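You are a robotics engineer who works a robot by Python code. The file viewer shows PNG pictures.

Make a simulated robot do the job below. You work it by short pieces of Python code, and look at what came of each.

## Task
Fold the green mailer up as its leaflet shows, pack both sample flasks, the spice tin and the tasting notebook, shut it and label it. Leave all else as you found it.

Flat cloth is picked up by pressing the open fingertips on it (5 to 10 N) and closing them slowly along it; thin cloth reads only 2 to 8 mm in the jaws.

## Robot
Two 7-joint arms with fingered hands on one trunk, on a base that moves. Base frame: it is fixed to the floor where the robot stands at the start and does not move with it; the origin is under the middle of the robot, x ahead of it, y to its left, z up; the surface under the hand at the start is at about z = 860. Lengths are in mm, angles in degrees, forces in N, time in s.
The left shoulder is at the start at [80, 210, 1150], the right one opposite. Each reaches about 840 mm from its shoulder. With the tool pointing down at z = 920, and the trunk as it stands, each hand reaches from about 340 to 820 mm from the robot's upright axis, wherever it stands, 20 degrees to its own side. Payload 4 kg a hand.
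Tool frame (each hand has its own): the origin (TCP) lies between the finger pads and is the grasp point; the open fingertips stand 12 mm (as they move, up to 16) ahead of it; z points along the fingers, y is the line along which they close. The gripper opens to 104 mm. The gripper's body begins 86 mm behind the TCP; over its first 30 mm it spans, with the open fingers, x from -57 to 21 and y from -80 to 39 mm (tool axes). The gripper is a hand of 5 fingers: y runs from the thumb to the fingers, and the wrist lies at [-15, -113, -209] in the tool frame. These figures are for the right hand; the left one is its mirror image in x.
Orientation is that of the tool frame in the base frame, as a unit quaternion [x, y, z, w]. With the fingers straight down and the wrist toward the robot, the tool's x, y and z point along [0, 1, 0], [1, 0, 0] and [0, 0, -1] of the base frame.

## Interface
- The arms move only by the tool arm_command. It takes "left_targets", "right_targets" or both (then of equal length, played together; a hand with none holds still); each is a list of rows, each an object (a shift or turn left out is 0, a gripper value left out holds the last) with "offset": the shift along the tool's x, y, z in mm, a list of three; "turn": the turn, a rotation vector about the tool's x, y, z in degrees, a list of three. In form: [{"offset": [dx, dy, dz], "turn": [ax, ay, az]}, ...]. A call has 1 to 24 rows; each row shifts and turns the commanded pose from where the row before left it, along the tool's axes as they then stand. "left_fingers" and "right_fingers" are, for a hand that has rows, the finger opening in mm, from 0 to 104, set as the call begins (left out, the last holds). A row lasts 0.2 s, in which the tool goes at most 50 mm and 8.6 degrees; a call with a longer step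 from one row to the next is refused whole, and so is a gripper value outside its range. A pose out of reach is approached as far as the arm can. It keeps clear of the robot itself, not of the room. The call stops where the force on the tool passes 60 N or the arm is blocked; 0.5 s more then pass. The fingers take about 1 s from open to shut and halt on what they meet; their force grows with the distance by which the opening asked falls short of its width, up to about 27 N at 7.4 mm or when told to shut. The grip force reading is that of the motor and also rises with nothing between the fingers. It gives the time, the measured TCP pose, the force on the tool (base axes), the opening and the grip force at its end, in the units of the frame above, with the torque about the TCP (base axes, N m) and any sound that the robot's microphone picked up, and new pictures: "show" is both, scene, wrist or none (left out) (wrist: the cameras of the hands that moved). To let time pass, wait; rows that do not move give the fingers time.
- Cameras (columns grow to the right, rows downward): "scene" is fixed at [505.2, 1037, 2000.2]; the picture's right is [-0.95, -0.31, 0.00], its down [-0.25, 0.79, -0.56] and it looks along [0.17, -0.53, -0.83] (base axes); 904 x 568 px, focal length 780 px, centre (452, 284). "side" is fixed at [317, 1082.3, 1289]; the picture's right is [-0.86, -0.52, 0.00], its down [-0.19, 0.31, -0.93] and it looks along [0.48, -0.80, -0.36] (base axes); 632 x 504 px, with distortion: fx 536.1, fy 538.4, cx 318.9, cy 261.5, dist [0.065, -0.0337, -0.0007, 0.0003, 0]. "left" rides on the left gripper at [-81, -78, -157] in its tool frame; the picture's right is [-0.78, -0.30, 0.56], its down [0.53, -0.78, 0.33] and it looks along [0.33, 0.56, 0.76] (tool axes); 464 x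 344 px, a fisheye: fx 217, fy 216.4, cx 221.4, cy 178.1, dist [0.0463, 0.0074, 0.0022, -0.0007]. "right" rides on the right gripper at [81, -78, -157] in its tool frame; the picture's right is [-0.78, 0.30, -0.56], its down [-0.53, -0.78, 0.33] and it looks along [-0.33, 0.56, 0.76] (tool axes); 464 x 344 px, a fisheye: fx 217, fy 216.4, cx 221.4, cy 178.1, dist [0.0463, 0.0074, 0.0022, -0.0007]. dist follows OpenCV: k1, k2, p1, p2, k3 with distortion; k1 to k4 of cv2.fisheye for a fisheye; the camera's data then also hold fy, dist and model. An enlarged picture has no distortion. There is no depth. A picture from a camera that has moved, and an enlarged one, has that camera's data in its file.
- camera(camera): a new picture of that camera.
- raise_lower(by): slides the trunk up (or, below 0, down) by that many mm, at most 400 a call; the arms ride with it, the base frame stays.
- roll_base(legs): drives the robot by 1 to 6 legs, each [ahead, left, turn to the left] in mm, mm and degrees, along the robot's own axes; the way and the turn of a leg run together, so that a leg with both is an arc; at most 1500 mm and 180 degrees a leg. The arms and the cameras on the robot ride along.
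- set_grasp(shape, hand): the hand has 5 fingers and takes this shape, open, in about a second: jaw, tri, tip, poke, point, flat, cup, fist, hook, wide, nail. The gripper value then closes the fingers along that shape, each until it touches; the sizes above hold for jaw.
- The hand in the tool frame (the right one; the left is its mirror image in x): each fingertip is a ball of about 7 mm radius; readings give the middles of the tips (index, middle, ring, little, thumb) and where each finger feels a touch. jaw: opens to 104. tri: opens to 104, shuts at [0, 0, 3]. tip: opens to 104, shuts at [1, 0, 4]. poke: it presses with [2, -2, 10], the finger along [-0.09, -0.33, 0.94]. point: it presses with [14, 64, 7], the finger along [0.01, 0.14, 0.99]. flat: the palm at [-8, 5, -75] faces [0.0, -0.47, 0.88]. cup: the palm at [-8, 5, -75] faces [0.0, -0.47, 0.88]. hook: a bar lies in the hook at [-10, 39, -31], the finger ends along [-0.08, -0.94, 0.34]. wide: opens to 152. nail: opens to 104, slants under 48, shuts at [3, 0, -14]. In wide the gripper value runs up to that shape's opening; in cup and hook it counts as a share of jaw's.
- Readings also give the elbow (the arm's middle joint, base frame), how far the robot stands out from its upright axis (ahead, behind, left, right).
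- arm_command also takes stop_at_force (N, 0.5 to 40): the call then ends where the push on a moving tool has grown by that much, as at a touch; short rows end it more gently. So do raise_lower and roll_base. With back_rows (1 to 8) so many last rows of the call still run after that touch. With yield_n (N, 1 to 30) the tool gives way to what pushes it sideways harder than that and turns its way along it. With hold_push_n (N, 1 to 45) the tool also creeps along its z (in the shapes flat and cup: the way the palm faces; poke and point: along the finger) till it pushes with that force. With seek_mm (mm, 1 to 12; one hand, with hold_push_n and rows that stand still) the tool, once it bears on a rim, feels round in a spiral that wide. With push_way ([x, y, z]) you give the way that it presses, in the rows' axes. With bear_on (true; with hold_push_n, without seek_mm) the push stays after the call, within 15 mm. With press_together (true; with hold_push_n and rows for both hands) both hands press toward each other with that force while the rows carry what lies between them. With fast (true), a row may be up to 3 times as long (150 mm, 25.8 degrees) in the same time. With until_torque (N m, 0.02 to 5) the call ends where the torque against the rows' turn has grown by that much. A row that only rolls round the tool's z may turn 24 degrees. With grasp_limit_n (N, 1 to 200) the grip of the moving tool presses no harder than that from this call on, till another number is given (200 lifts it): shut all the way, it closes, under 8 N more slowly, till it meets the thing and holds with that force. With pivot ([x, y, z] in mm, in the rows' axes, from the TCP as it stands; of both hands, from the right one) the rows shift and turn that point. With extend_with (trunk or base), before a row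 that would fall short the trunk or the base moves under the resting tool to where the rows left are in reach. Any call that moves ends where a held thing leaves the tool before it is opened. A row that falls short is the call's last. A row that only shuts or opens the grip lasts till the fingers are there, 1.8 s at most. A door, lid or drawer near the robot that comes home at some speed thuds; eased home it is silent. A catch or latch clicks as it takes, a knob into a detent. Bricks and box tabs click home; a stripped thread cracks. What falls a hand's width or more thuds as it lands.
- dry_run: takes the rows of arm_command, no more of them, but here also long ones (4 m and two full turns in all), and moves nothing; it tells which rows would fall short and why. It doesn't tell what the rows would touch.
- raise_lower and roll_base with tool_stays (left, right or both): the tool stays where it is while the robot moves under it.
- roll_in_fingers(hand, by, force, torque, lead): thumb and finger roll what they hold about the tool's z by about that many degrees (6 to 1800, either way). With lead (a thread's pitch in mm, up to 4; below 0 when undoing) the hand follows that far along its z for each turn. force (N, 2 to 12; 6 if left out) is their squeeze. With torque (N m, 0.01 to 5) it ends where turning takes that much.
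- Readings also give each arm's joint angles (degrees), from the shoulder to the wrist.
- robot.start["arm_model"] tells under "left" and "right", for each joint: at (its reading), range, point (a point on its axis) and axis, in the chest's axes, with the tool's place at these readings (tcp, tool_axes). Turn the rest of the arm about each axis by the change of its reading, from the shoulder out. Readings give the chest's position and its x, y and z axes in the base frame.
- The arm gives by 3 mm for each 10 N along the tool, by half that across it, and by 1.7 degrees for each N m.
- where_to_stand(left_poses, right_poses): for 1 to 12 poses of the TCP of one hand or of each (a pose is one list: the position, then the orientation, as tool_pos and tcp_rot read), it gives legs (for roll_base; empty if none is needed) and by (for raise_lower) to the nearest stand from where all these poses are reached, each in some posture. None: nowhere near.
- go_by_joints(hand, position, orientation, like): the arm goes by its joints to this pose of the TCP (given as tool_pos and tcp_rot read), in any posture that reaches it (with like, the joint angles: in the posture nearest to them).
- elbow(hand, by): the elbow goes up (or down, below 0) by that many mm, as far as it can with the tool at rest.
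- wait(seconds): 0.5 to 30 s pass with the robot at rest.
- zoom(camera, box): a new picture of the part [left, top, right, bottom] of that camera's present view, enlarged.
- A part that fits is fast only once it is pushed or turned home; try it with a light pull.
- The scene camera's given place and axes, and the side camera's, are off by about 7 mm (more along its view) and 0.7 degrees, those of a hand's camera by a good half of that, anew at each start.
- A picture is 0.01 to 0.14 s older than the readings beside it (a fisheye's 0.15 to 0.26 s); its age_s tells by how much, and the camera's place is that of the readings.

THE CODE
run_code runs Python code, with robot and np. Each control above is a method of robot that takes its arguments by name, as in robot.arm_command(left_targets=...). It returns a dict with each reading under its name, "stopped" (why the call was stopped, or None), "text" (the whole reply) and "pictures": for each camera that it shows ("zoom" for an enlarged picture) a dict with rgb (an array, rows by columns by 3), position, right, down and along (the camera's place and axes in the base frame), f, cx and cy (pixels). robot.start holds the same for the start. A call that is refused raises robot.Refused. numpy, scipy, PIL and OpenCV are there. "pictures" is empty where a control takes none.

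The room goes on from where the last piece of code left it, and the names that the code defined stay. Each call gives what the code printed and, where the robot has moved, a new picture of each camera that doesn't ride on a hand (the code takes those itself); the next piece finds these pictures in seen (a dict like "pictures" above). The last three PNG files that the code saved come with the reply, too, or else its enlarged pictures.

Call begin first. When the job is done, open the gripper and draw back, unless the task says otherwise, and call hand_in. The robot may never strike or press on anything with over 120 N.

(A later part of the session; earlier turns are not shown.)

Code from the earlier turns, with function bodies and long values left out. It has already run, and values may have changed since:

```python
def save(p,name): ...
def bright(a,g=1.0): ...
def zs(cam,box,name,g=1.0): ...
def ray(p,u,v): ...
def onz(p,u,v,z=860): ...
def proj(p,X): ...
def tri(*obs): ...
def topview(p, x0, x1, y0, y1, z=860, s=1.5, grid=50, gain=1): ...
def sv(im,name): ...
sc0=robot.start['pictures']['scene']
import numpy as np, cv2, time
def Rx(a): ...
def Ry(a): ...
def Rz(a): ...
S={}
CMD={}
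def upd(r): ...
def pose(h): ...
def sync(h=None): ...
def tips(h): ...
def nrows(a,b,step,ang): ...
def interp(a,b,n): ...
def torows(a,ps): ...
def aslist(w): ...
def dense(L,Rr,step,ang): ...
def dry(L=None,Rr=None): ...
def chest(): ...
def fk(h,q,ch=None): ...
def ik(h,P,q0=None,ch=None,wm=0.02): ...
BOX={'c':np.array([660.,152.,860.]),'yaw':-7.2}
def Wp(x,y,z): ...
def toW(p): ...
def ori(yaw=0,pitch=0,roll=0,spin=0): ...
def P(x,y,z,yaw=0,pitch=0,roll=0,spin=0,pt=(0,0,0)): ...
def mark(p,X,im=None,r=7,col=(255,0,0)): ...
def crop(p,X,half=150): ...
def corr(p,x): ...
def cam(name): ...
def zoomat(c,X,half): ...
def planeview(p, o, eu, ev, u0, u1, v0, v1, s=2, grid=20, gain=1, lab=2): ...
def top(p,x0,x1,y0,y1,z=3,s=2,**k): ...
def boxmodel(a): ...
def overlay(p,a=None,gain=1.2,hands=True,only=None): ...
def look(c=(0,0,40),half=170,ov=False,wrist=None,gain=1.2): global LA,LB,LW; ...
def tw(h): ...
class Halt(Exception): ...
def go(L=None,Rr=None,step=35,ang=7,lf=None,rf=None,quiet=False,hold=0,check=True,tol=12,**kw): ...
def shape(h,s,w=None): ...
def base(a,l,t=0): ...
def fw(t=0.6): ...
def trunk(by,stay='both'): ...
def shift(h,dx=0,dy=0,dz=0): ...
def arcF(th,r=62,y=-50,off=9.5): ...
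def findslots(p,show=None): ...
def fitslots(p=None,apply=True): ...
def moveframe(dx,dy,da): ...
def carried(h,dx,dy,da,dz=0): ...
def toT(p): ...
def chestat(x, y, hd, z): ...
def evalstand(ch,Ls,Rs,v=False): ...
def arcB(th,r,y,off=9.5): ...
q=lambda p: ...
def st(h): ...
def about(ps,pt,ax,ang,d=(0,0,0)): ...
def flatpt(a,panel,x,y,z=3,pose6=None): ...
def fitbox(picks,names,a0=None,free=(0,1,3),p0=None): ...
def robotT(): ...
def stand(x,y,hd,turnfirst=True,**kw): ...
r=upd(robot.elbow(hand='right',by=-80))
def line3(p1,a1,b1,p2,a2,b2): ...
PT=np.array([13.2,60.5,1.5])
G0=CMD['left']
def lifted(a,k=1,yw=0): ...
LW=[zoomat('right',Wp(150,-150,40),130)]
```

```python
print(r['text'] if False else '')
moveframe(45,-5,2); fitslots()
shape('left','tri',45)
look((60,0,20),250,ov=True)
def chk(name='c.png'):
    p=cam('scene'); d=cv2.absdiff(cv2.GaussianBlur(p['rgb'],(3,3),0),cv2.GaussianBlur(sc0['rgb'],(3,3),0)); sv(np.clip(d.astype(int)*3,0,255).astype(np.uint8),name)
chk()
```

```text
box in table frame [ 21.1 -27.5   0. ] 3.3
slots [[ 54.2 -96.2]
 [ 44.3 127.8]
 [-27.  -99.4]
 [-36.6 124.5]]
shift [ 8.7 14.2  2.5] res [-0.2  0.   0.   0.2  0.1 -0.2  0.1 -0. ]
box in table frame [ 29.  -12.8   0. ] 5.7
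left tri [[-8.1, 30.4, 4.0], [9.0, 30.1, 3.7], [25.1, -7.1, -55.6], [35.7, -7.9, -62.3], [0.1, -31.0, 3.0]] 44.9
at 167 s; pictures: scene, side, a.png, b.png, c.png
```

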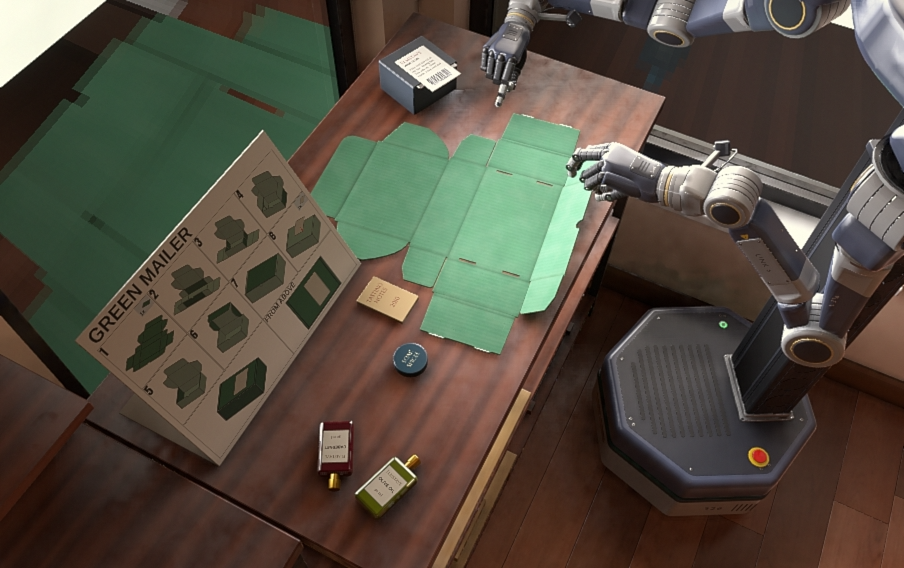

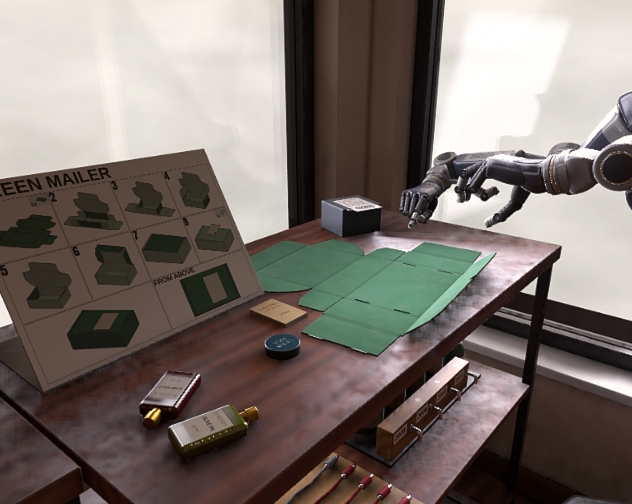

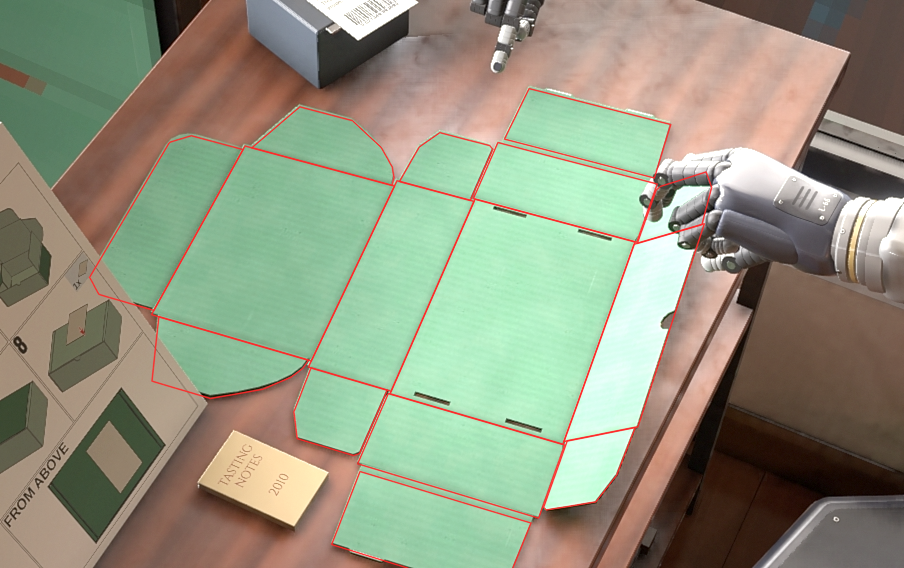

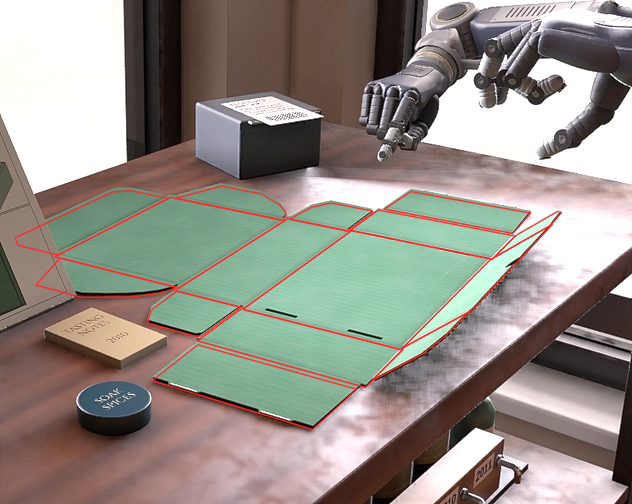

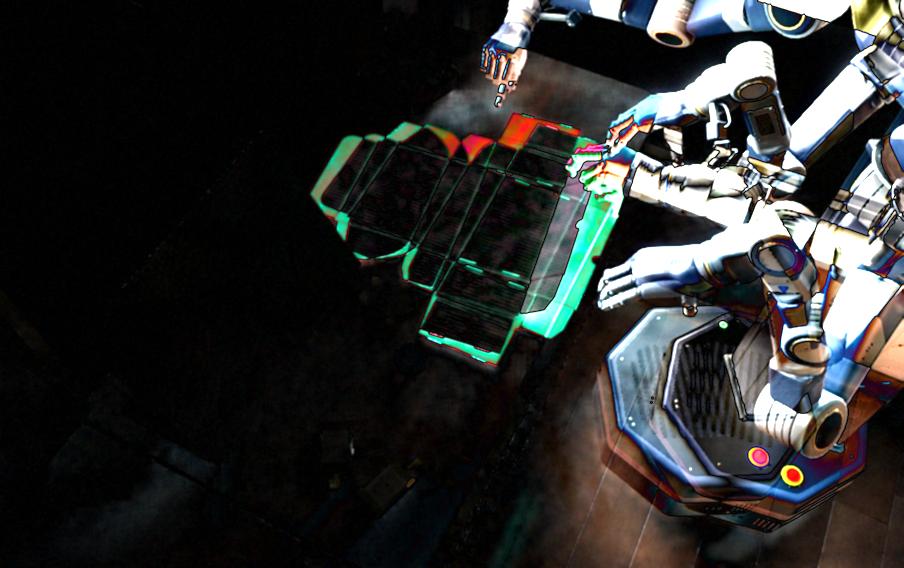

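```python
go(P(*arcF(48,115,35,0),0,40),lf=32)
go(P(*arcF(43,48,35,0),0,40),step=10); fw(); print(tw('left'))
sv(zoomat('side',Wp(-100,40,40),70)['rgb'],'a.png')
go(CMD['left'],lf=0,hold=6,grasp_limit_n=14,check=False); fw(); print(S['left_fingertips'],S['left_grasp_force'])
sv(zoomat('side',Wp(-100,40,40),70)['rgb'],'b.png')
fitslots()
```

```text
left W [-157.4   35.2   85.8] err [-3.9  0.2 -1.2] ae 0.3 F [ 0.5 -0.1  0.7] w 31.6 q [ 21 -31 -35 123  17 -24 -35] elb [-633. -107.  123.]
left W [-112.9   34.7   32.2] err [-1.3 -0.3 -2. ] ae 0.5 F [ 0.  -0.8 -0.4] w 32.1 q [ 24 -22 -39 108  18 -16 -32] elb [-603.  -78.  101.]
left F [0.2 0.2 0. ] T [-0.01, 0.04, -0.03] []
right F [ 0.5  0.1 -0.9] T [0.0, -0.03, -0.02] []
[[ -95.2   25.1   44.8]
 [ -95.5   42.2   45.1]
 [-156.2   59.4   70.6]
 [-161.4   69.6   75.1]
 [-132.2   33.5   15.8]]
left W [-115.6   33.6   33.4] err [-4.  -1.4 -0.8] ae 0.3 F [ 0.2 -0.1  0. ] w 0.0 q [ 24 -22 -39 108  18 -16 -32] elb [-600.  -79.   97.]
left F [0.3 0.  0.2] T [0.01, -0.03, -0.03] [('left_touch', [[-9.2, 1.9, 4.9], [9.0, 1.7, 3.4], None, None, [-0.3, -1.3, 1.9]])]
right F [-0.1 -0.4  0.2] T [-0.03, -0.05, 0.01] []
[[-8.8, 6.5, 3.7], [9.4, 7.2, 2.6], [25.7, -4.9, -65.1], [37.4, -6.1, -69.8], [-0.9, -6.4, 2.6]] 13.4
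slots [[  41.5  112. ]
 [  41.3 -112.2]
 [ -39.5  112.2]
 [ -39.7 -111.8]]
shift [ 0.9  0.  -0.1] res [ 0.   0.2 -0.  -0.   0.   0.1 -0.  -0.3]
box in table frame [ 29.9 -12.7   0. ] 5.7
at 174 s; pictures: scene, side, a.png, b.png
```

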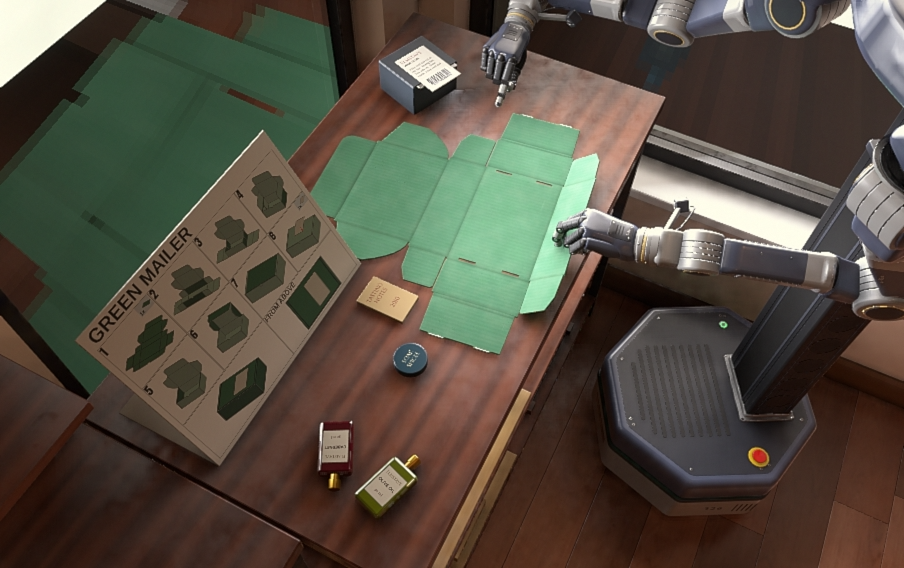

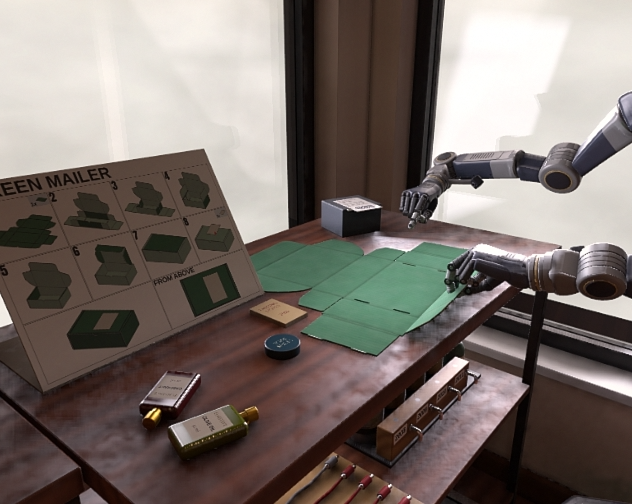

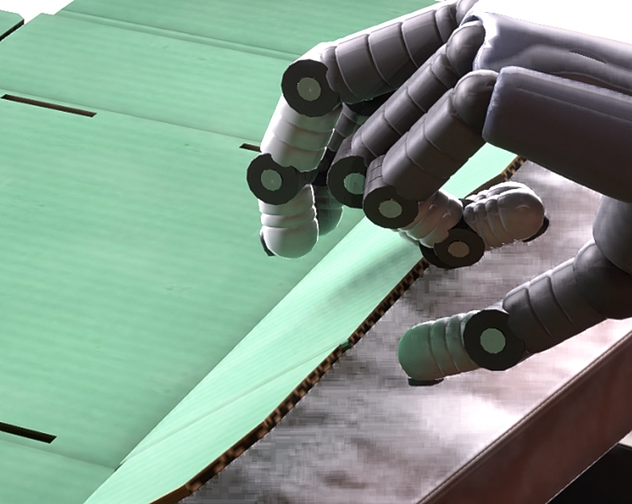

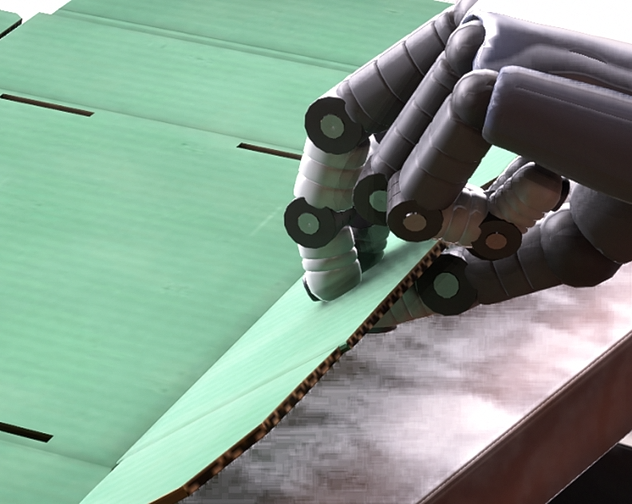

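```python
go(shift('left',-55,-8,3),step=5); fw(); 
moveframe(-55,-8,0); fitslots()
G0=shift('left',dz=-3)
go([lifted(a,0.6,-5) for a in (2,4,6,8,10)],step=6,ang=1); fw(); print(S['left_fingertips'])
look((100,-60,50),220)
sv(zoomat('side',pose('left')[0],70)['rgb'],'c.png')
```

```text
left W [-169.    26.3   37.2] err [-1.5 -0.6 -0. ] ae 0.3 F [ 0.2  0.7 -0.4] w 0.8 q [ 10 -32 -26 115  23 -12 -37] elb [-654.  -83.  125.]
left F [-0.3  0.3  0. ] T [0.01, -0.01, -0.02] [('left_touch', [[-7.6, 1.6, 3.8], [9.5, 1.6, 3.6], None, None, [-0.1, -0.9, 1.4]])]
right F [1.1 0.3 0.7] T [0.02, 0.0, 0.01] []
box in table frame [-24.1 -26.1   0. ] 5.7
slots [[  45.2 -107.8]
 [  39.   116.5]
 [ -35.8 -110.8]
 [ -41.8  113.7]]
shift [1.6 2.9 1.6] res [ 0.1 -0.3 -0.1 -0.3  0.1  0.4 -0.2  0.2]
box in table frame [-22.7 -23.    0. ] 7.3
left W [-101.6   34.9  110.1] err [-0.7 -0.2 -0.6] ae 0.3 F [-0.7  0.3 -0.1] w 1.1 q [ 27 -24 -43 128   9 -43 -26] elb [-600.  -87.  102.]
left F [ 0.7  0.1 -0.5] T [0.01, -0.04, 0.05] [('left_touch', [[-8.0, 3.6, 3.8], [9.2, 2.5, 3.7], None, None, [0.6, -1.0, 2.2]])]
right F [-0.7  1.2  0.1] T [0.03, -0.01, 0.01] []
[[-7.9, 7.8, 2.8], [9.1, 5.5, 3.6], [25.7, -4.9, -65.1], [37.4, -6.1, -69.8], [-0.9, -6.4, 2.6]]
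at 182 s; pictures: scene, side, a.png, b.png, c.png
```

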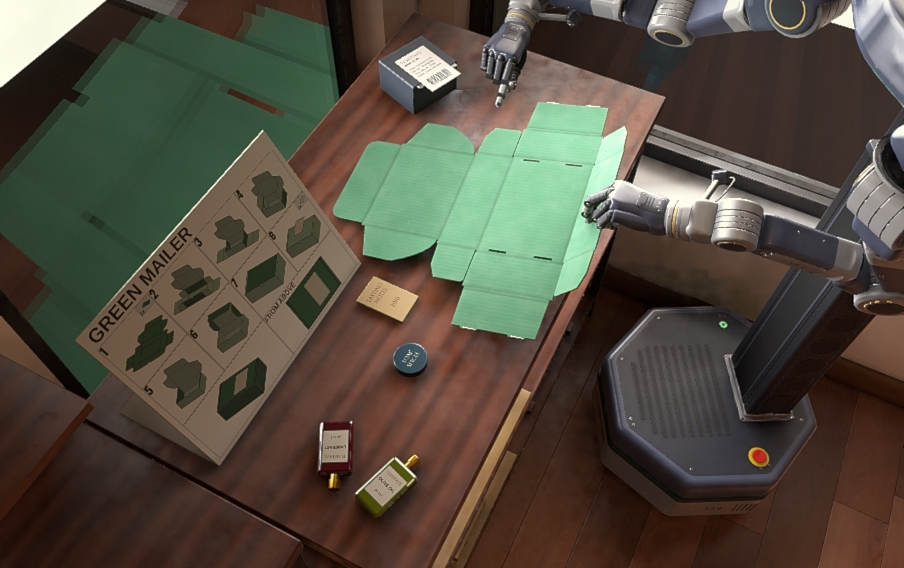

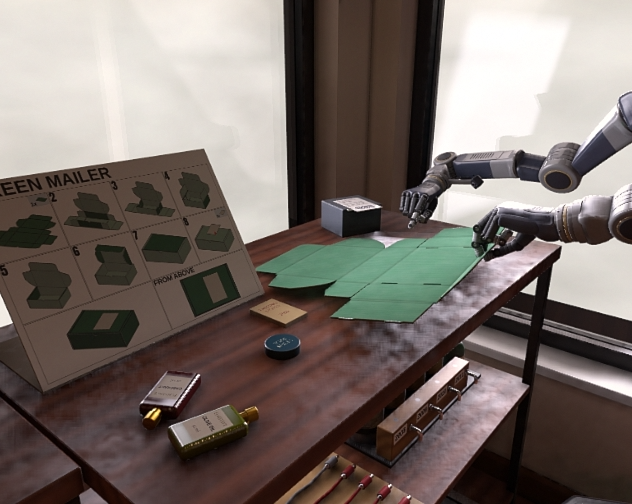

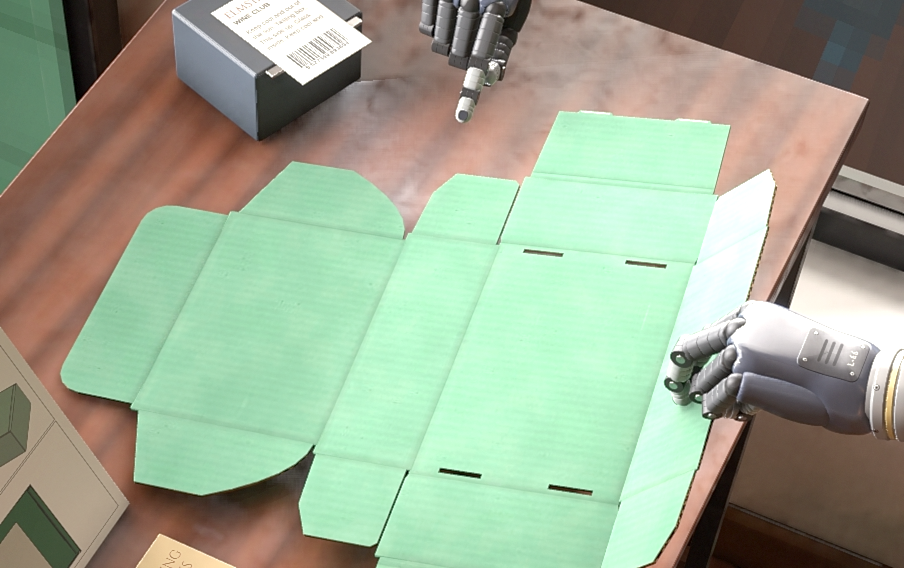

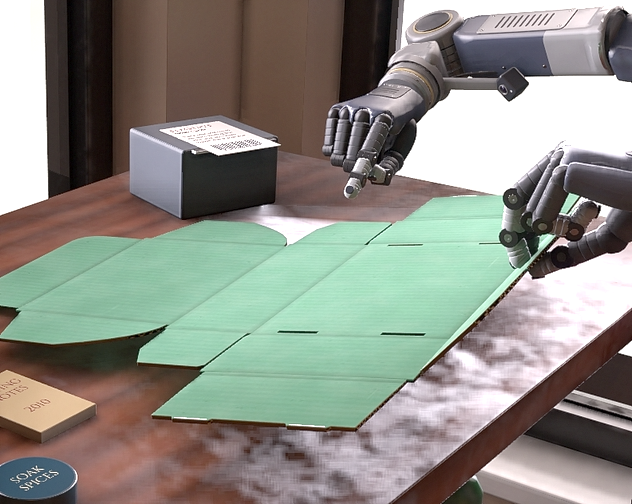

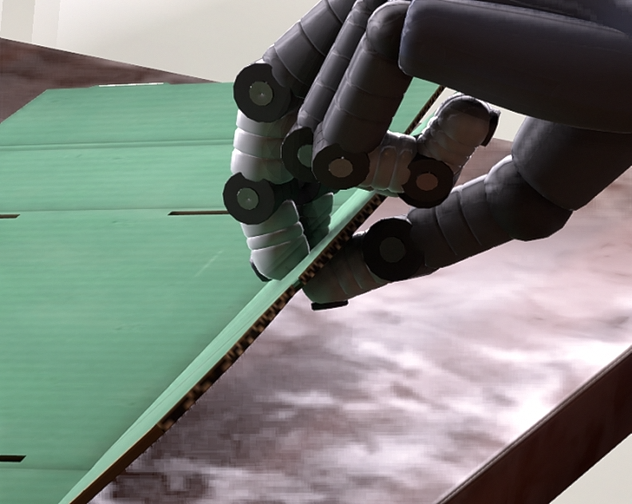

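```python
def lifted(a,k=0.6,yw=-5,dy=0): 
    p=about(G0,(360,0,1.5),(0,1,0),a,d=(0,dy,0)); q=about(G0,(330,0,1.5),(0,1,0),a*k); return (p[0],Rz(yw*min(1.6,a/10))@q[1])
go([lifted(a,dy=(a-10)*3.2) for a in (11,13,15,17,19)],step=6,ang=1); fw(); print(S['left_fingertips'])
look((100,-60,50),220)
LW=[zoomat('right',Wp(150,-150,40),130)]; sv(cv2.resize(LW[0]['rgb'],None,fx=2,fy=2),'c.png')
```

```text
left W [-76.6  63.8 186.9] err [ 0.2 -0.2  0.4] ae 0.3 F [ 0.3 -0.5 -0.9] w 0.2 q [ 32  15 -52 131  15 -73   3] elb [-491.   80.   79.]
left F [-0.2  0.2 -0.8] T [0.02, -0.02, 0.0] [('left_touch', [[-7.0, 3.1, 3.2], [7.9, 1.6, 2.9], None, None, [0.9, -0.8, 3.7]])]
right F [ 0.9 -0.5 -0.6] T [0.02, 0.0, 0.03] []
[[-7.9, 6.5, 2.7], [8.8, 7.2, 3.3], [25.7, -4.9, -65.1], [37.4, -6.1, -69.8], [0.9, -6.4, 2.9]]
at 185 s; pictures: scene, side, a.png, b.png, c.png
```

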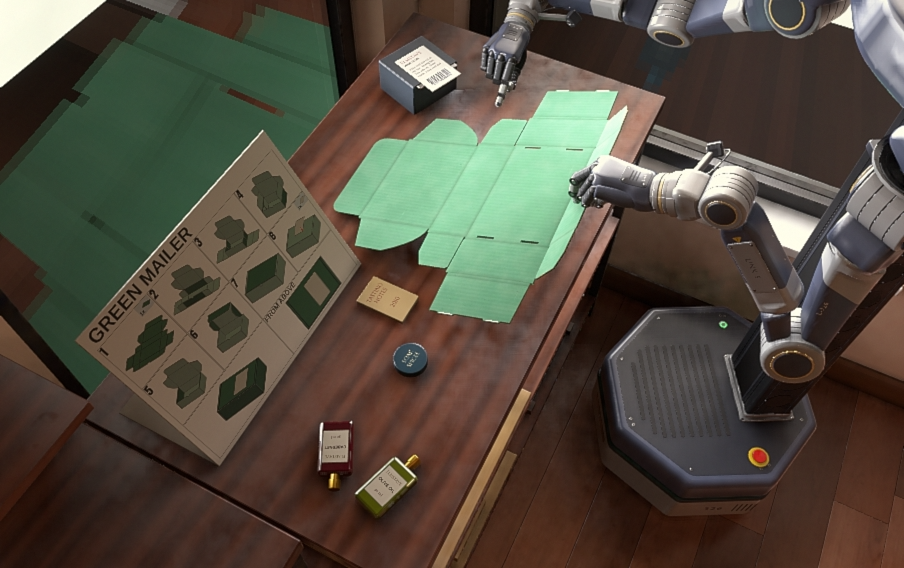

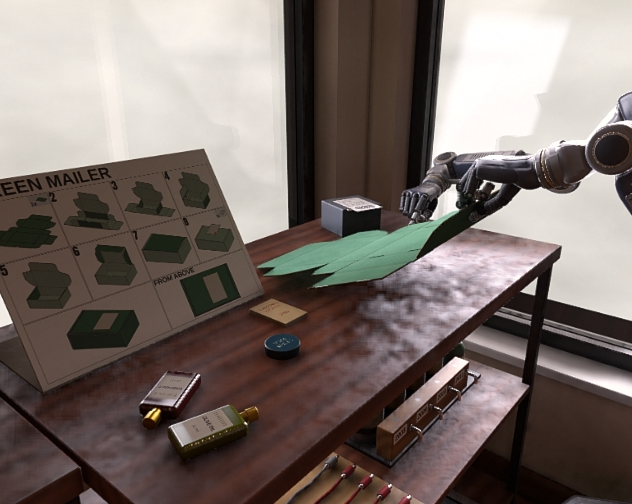

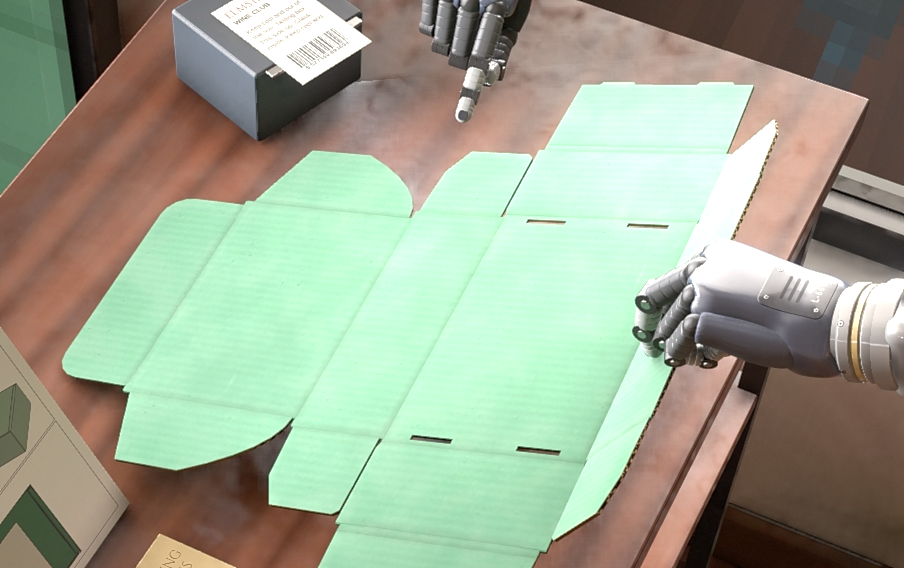

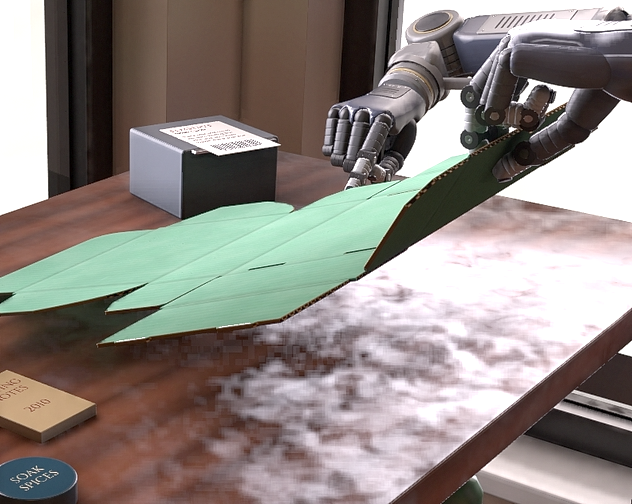

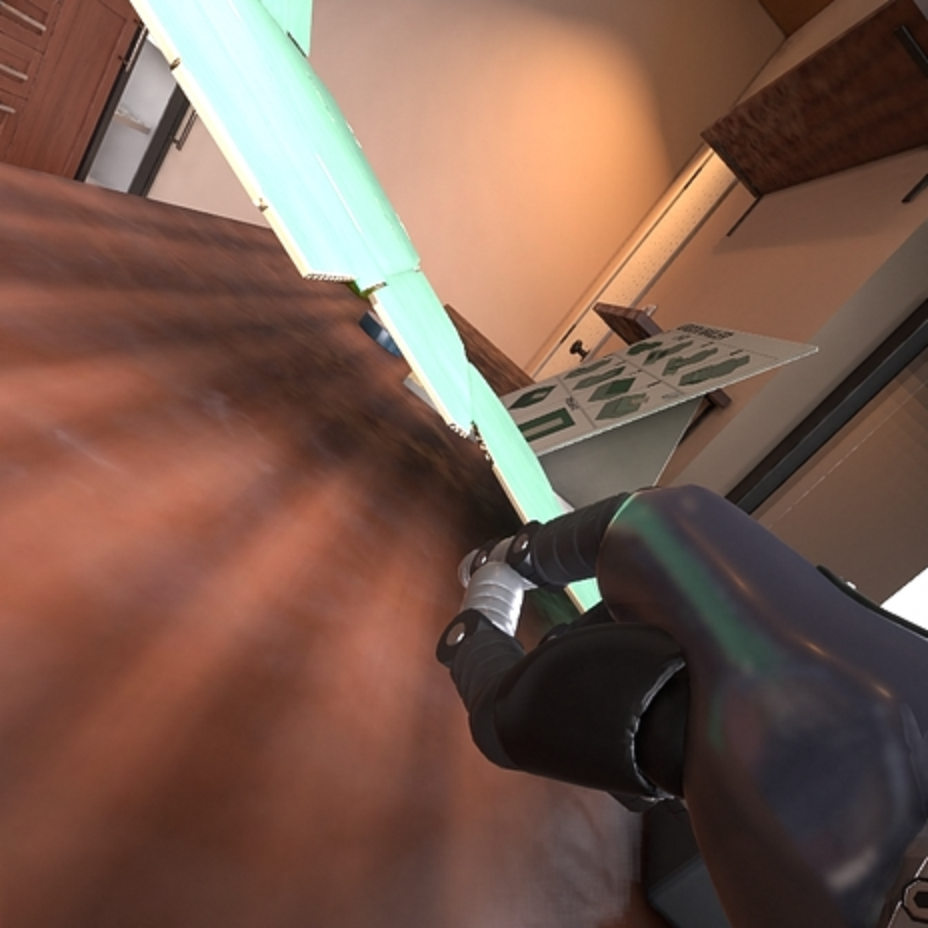

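```python
W0=LW[0]
pk=[(LA,314,151,'Dr',272,-174),(LA,372,155,'Dr',218,-174),(LA,473,152,'Br',134,-187.5),(LA,581,85,'Ir',71,-273.5),(LA,753,85,'Ir',-71,-273.5),
(LB,99,344,'Il',71,273.5),(LB,283,321,'Il',-71,273.5),(LA,115,459,'Dl',272,174),(LA,178,470,'Dl',218,174),(LA,546,221,'base',40.5,-112.2),(LA,648,226,'base',-40.5,-112.2),(LA,431,439,'base',40.5,112.2),(LA,538,451,'base',-40.5,112.2),(LB,267,265,'base',40.5,112.2),(LB,353,251,'base',-40.5,112.2),(LA,246,202,'Lid',302,-108),(LA,123,388,'Lid',302,108),(LA,775,120,'Fr',-134,-187.5),(LB,106,311,'Bl',134,187.5),(LA,269,504,'Bl',134,187.5),(W0,304/2,276/2,'Ir',71,-273.5),(LB,217,208,'Dr',272,-174),(W0,584/2,612/2,'Dr',272,-174)]
a,p6=fitbox(pk,['B','Lid','Ol','Or','F'],free=range(6),p0=[10,20,110,-3,22,0])
for pan,x,y in[('B',115,-115),('Br',134,-187),('Br',147,-163),('Lid',165,-108),('Dr',180,-150),('Dr',218,-174),('Dr',272,-174),('Lid',302,0),('T',371,0),('Ir',71,-273)]: print(pan,x,y,toW(flatpt(a,pan,x,y,0,p6)))
print(tw('right'))
```

```text
{'B': 3.4, 'Lid': 1.5, 'Ol': -2.1, 'Or': 0.4, 'F': 42.5} pose [ 10.9  25.5 120.2  -6.1  21.5   0.6] res [-0.1  1.9  0.3  2.8  0.3  2.5  3.1  3.2  2.9  1.7 -1.4  2.1 -1.  -1.3 -1.6  2.3 -1.7  2.5  1.8  2.7  1.7  1.1  1.   1.8  1.4  0.6 -0.9 -1.5  7.8 -4.6  1.1
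  0.8 -1.2  3.1  1.  -1.3 -2.4 -2.8  0.2  1.2  3.2 -3.6  4.3 -1.2 17.9 16.5]
B 115 -115 [ 105.6 -100.2   79.1]
Br 134 -187 [ 115.6 -173.7   72.5]
Br 147 -163 [ 130.5 -151.1   68.7]
Lid 165 -108 [153.7 -98.3  64. ]
Dr 180 -150 [ 163.4 -141.6   59.3]
Dr 218 -174 [ 197.  -169.3   48.2]
Dr 272 -174 [ 248.5 -174.8   32.8]
Lid 302 0 [296.1  -5.   26. ]
T 371 0 [361.9 -12.    6.3]
Ir 71 -273 [  47.  -252.8   92.4]
[[ 142.3 -244.2   48.7]
 [ 155.7 -332.9   67.1]
 [ 170.2 -339.6   71.7]
 [ 181.9 -342.8   74.9]
 [ 133.1 -281.6   59.6]]
at 185 s; pictures: none, as the robot has not moved
```

```python
Gdown=(G0[0]+Rz(BOX['yaw'])@np.array([0,(19-10)*3.2+8,0]),Rz(-8)@G0[1])
Gup=CMD['left']
moveframe(-4,27,-6.1)
print(toW(Gdown[0]))
go(None,[P(162,-215,27,90,30,pt=PT),P(162,-140,26,90,30,pt=PT)],step=12); fw()
go(None,P(162,-97,26,90,30,pt=PT),step=8); fw()
look((100,-60,50),220)
LW=[zoomat('right',Wp(150,-150,40),130)]; sv(cv2.resize(LW[0]['rgb'],None,fx=2,fy=2),'c.png')
```

```text
box in table frame [-30.1   3.3   0. ] 1.2
[-113.4   33.1   34.2]
right W [ 175.8 -191.3   -1.2] err [0.6 1.8 1.8] ae 0.2 F [-0.1  0.3  0.3] w 0.1 q [ 47  47 -44  42  99 -80 -96] elb [-125. -443.  156.]
left F [ 1.2 -0.1 -0.3] T [0.0, -0.01, -0.01] [('left_touch', [[-9.4, 3.2, 3.8], [9.4, 2.6, 3.1], None, None, [1.2, -0.6, 3.5]])]
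right F [-0.1  0.4 -0.1] T [-0.0, 0.03, -0.02] []
right W [ 177.1 -150.5   -3.4] err [ 1.9 -0.3 -0.4] ae 0.5 F [ 2.7 -3.2 -2. ] w 0.1 q [ 42  46 -43  42  99 -76 -94] elb [-120. -425.  152.]
left F [-3.6  2.5  1.4] T [0.0, 0.06, 0.04] [('left_touch', [[-8.6, 2.5, 3.2], [8.4, 1.3, 1.5], None, None, [0.5, -0.5, 4.0]])]
right F [ 2.2 -2.1 -1. ] T [0.12, 0.19, -0.07] [('right_touch', [[17.8, 52.7, -54.6], None, None, [-50.6, 18.8, -50.9], None])]
at 191 s; pictures: scene, side, a.png, b.png, c.png
```

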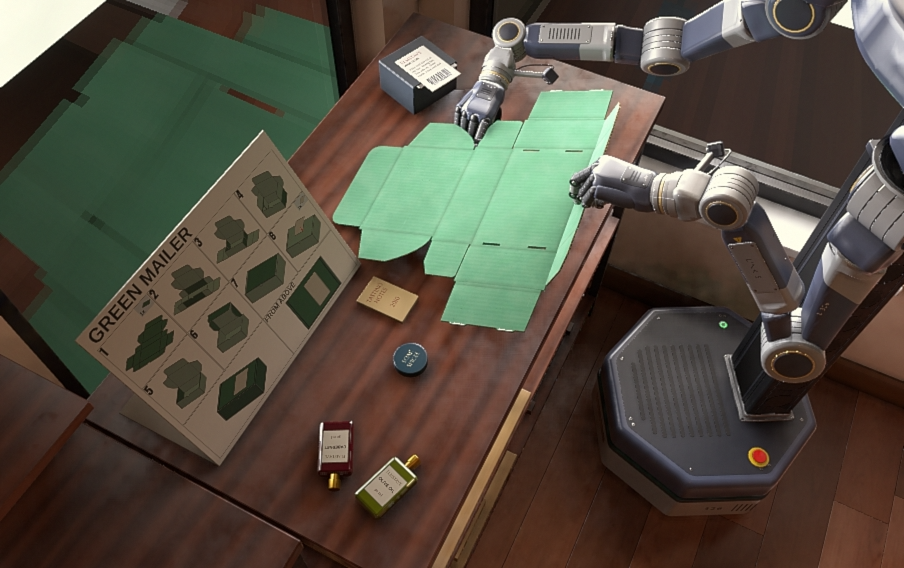

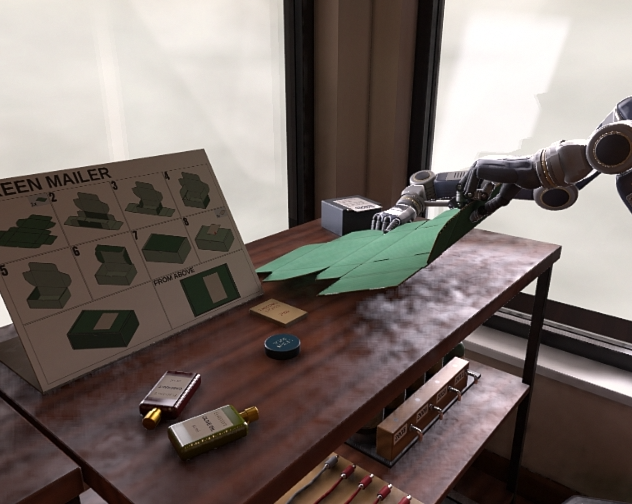

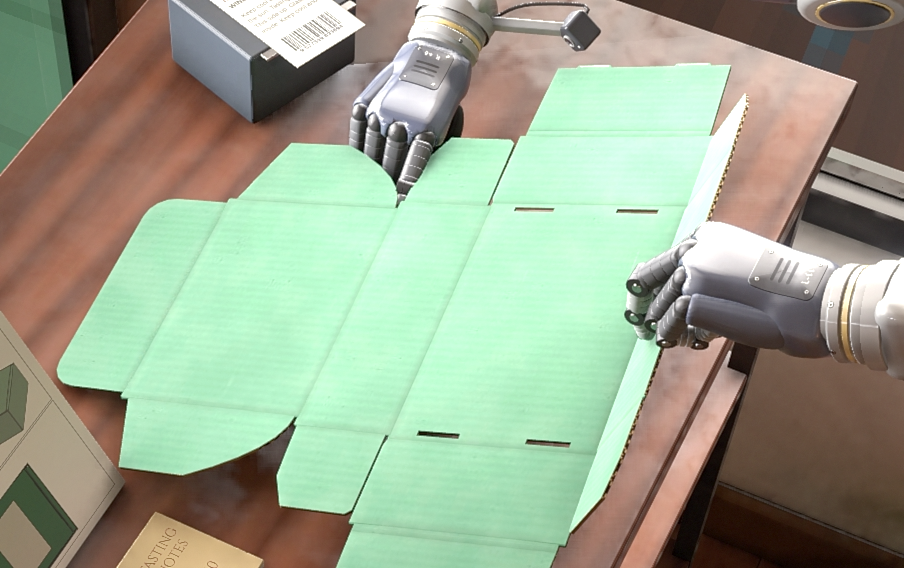

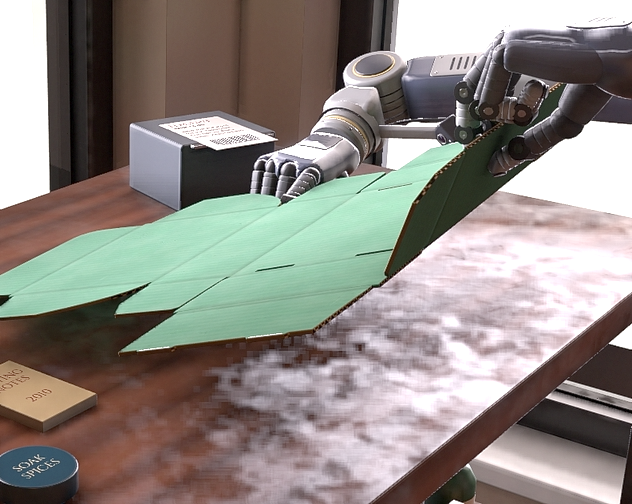

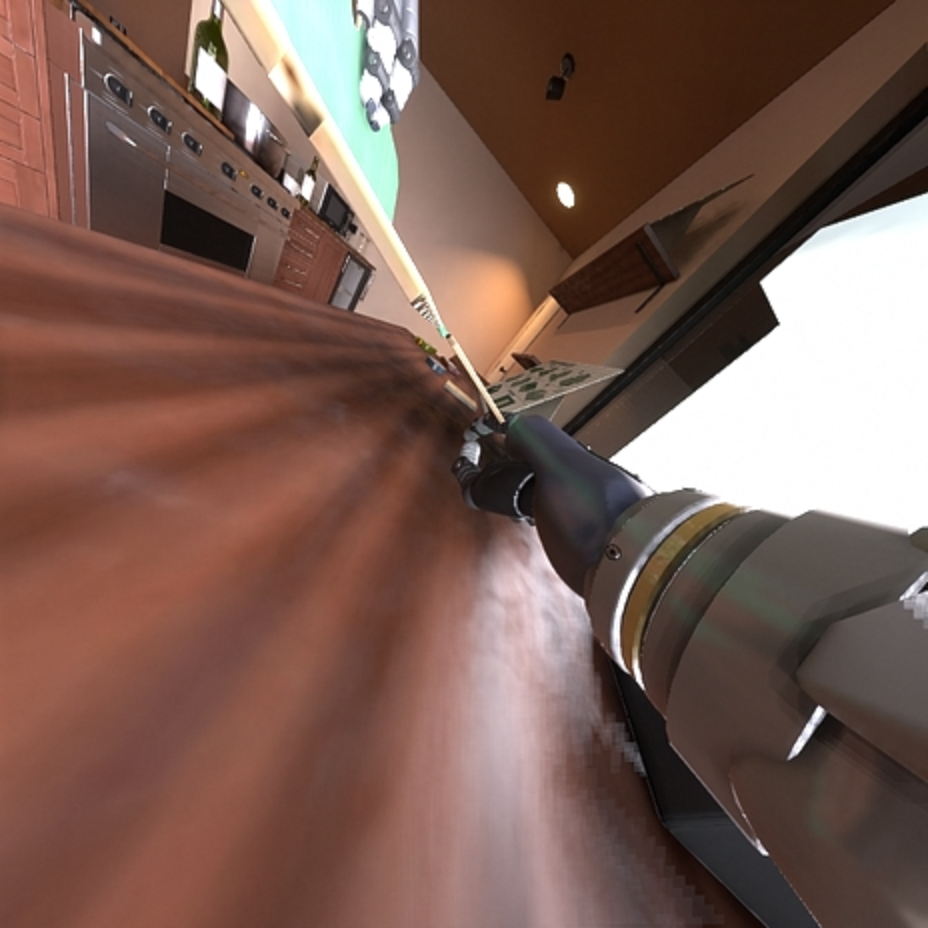

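```python
go(None,P(169,-101,31,90,34,pt=PT),step=3,ang=1); fw()
def mix(a,b,t): return interp(a,b,100)[int(t*100)-1]
Gd=(Gdown[0]+Rz(BOX['yaw'])@np.array([0,-6,0]),Gdown[1])
m=mix(Gup,Gd,0.5); m=(m[0]+Rz(BOX['yaw'])@np.array([-6,0,0]),m[1])
go(m,step=6,ang=1); fw()
look((100,-60,50),220)
sv(zoomat('scene',Wp(170,-130,50),70)['rgb'],'c.png')
```

```text
right W [ 181.7 -151.    -3.7] err [-0.5  1.  -2.1] ae 0.2 F [-0.3 -0.7 -1.1] w 95.9 q [ 40  47 -40  36 102 -78 -99] elb [-119. -418.  156.]
left F [ 0.2  0.3 -0.4] T [-0.01, 0.01, 0.04] [('left_touch', [[-9.3, 2.8, 2.4], [8.7, 0.5, 2.1], None, None, [-0.4, -1.4, 2.7]])]
right F [ 1.  -0.9  0.1] T [0.0, -0.01, -0.03] []
left W [-103.4   28.3  110.3] err [-2.6  0.3 -0.1] ae 0.3 F [ 0.7  0.2 -0.4] w 0.6 q [ 34 -22 -38 128  27 -51 -41] elb [-584.  -87.   98.]
left F [ 0.7 -0.2  0.4] T [-0.08, -0.03, 0.03] [('left_touch', [[-10.0, 3.8, 3.6], [7.6, 0.1, 2.3], None, None, [0.5, -1.3, 3.1]])]
right F [-0.4 -0.8 -1.4] T [0.0, -0.02, 0.04] [('right_touch', [[8.4, 59.2, -32.0], None, None, None, None])]
at 197 s; pictures: scene, side, a.png, b.png, c.png
```

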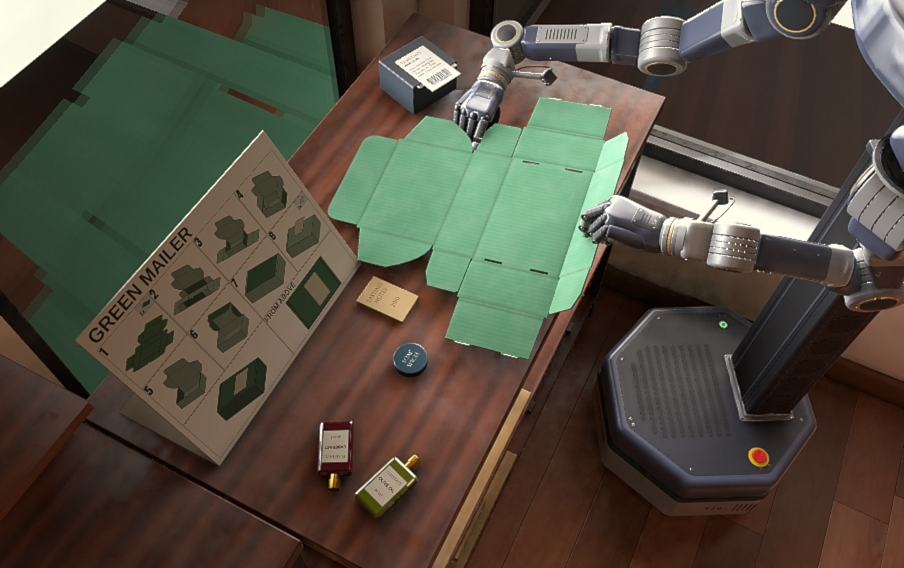

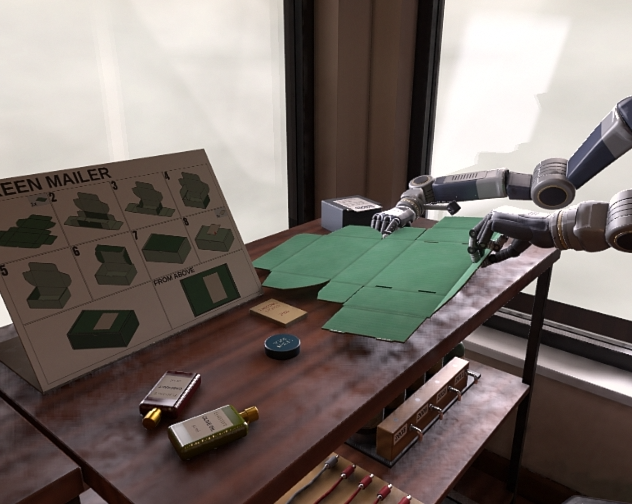

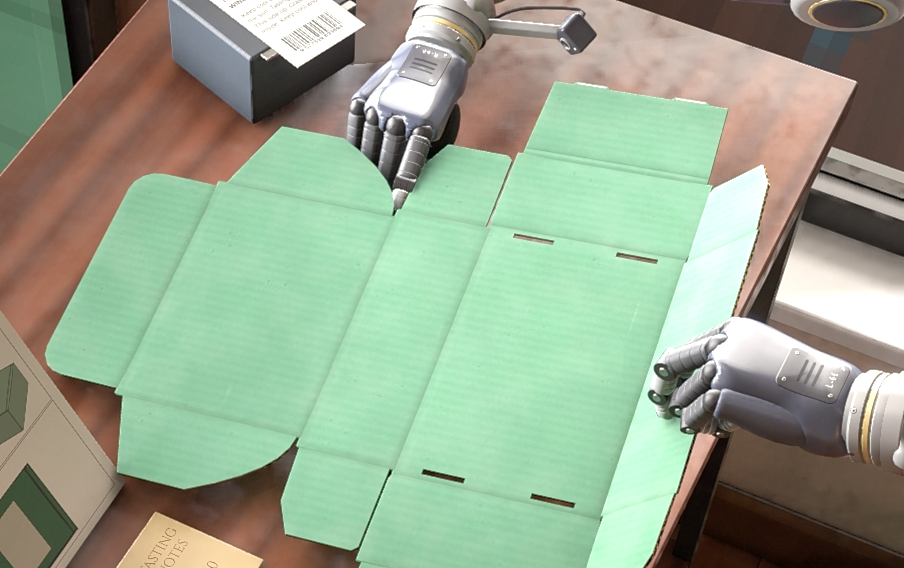

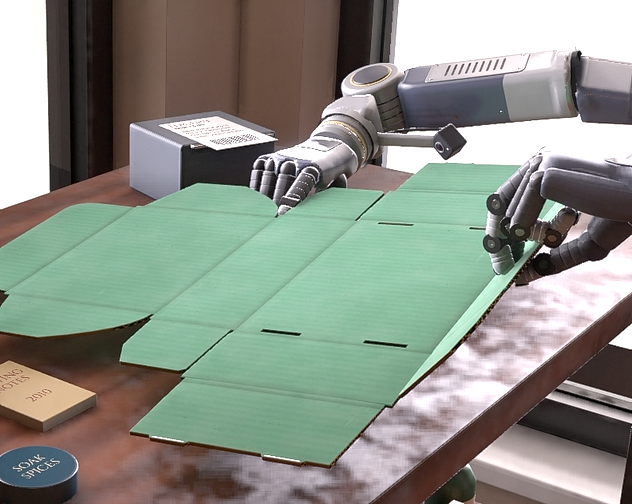

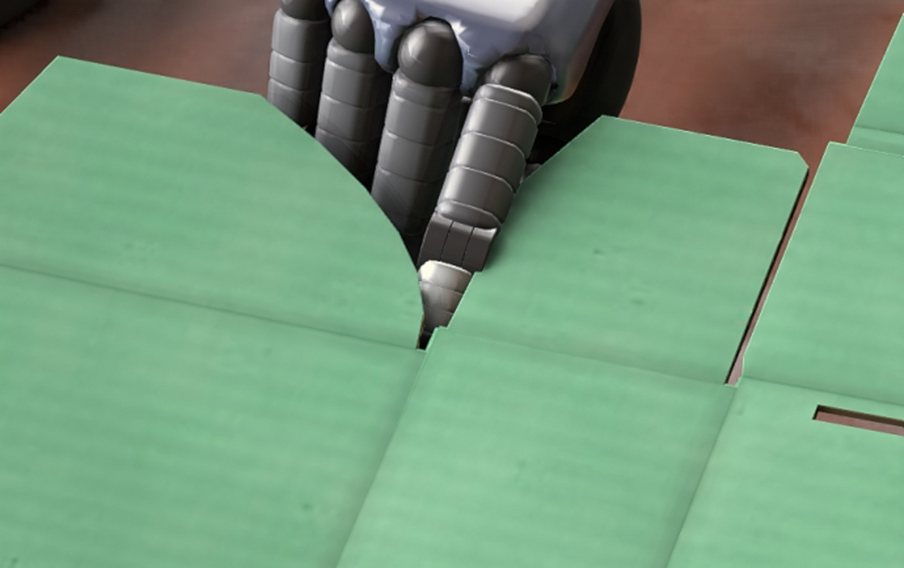

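```python
Gd2=(Gd[0]+Rz(BOX['yaw'])@np.array([-4,-8,3]),Gd[1])
go(Gd2,step=6,ang=1); fw()
look((100,-60,50),220)
sv(zoomat('scene',Wp(170,-130,50),70)['rgb'],'c.png')
```

```text
left W [-118.2   17.6   36.8] err [-0.8 -1.5 -0.4] ae 0.3 F [-0.3 -0.4  0.4] w 1.4 q [ 22 -32 -21 116  61 -33 -77] elb [-630. -114.  124.]
left F [-0.6 -2.   0.9] T [-0.06, -0.04, 0.09] [('left_touch', [[-7.8, 2.9, 3.5], [8.3, 1.0, 5.3], None, None, [1.7, -1.7, 1.8]])]
right F [ 0.1 -0.4 -0.6] T [-0.04, -0.03, -0.01] [('right_touch', [[12.8, 64.2, -19.7], None, None, None, None])]
at 200 s; pictures: scene, side, a.png, b.png, c.png
```

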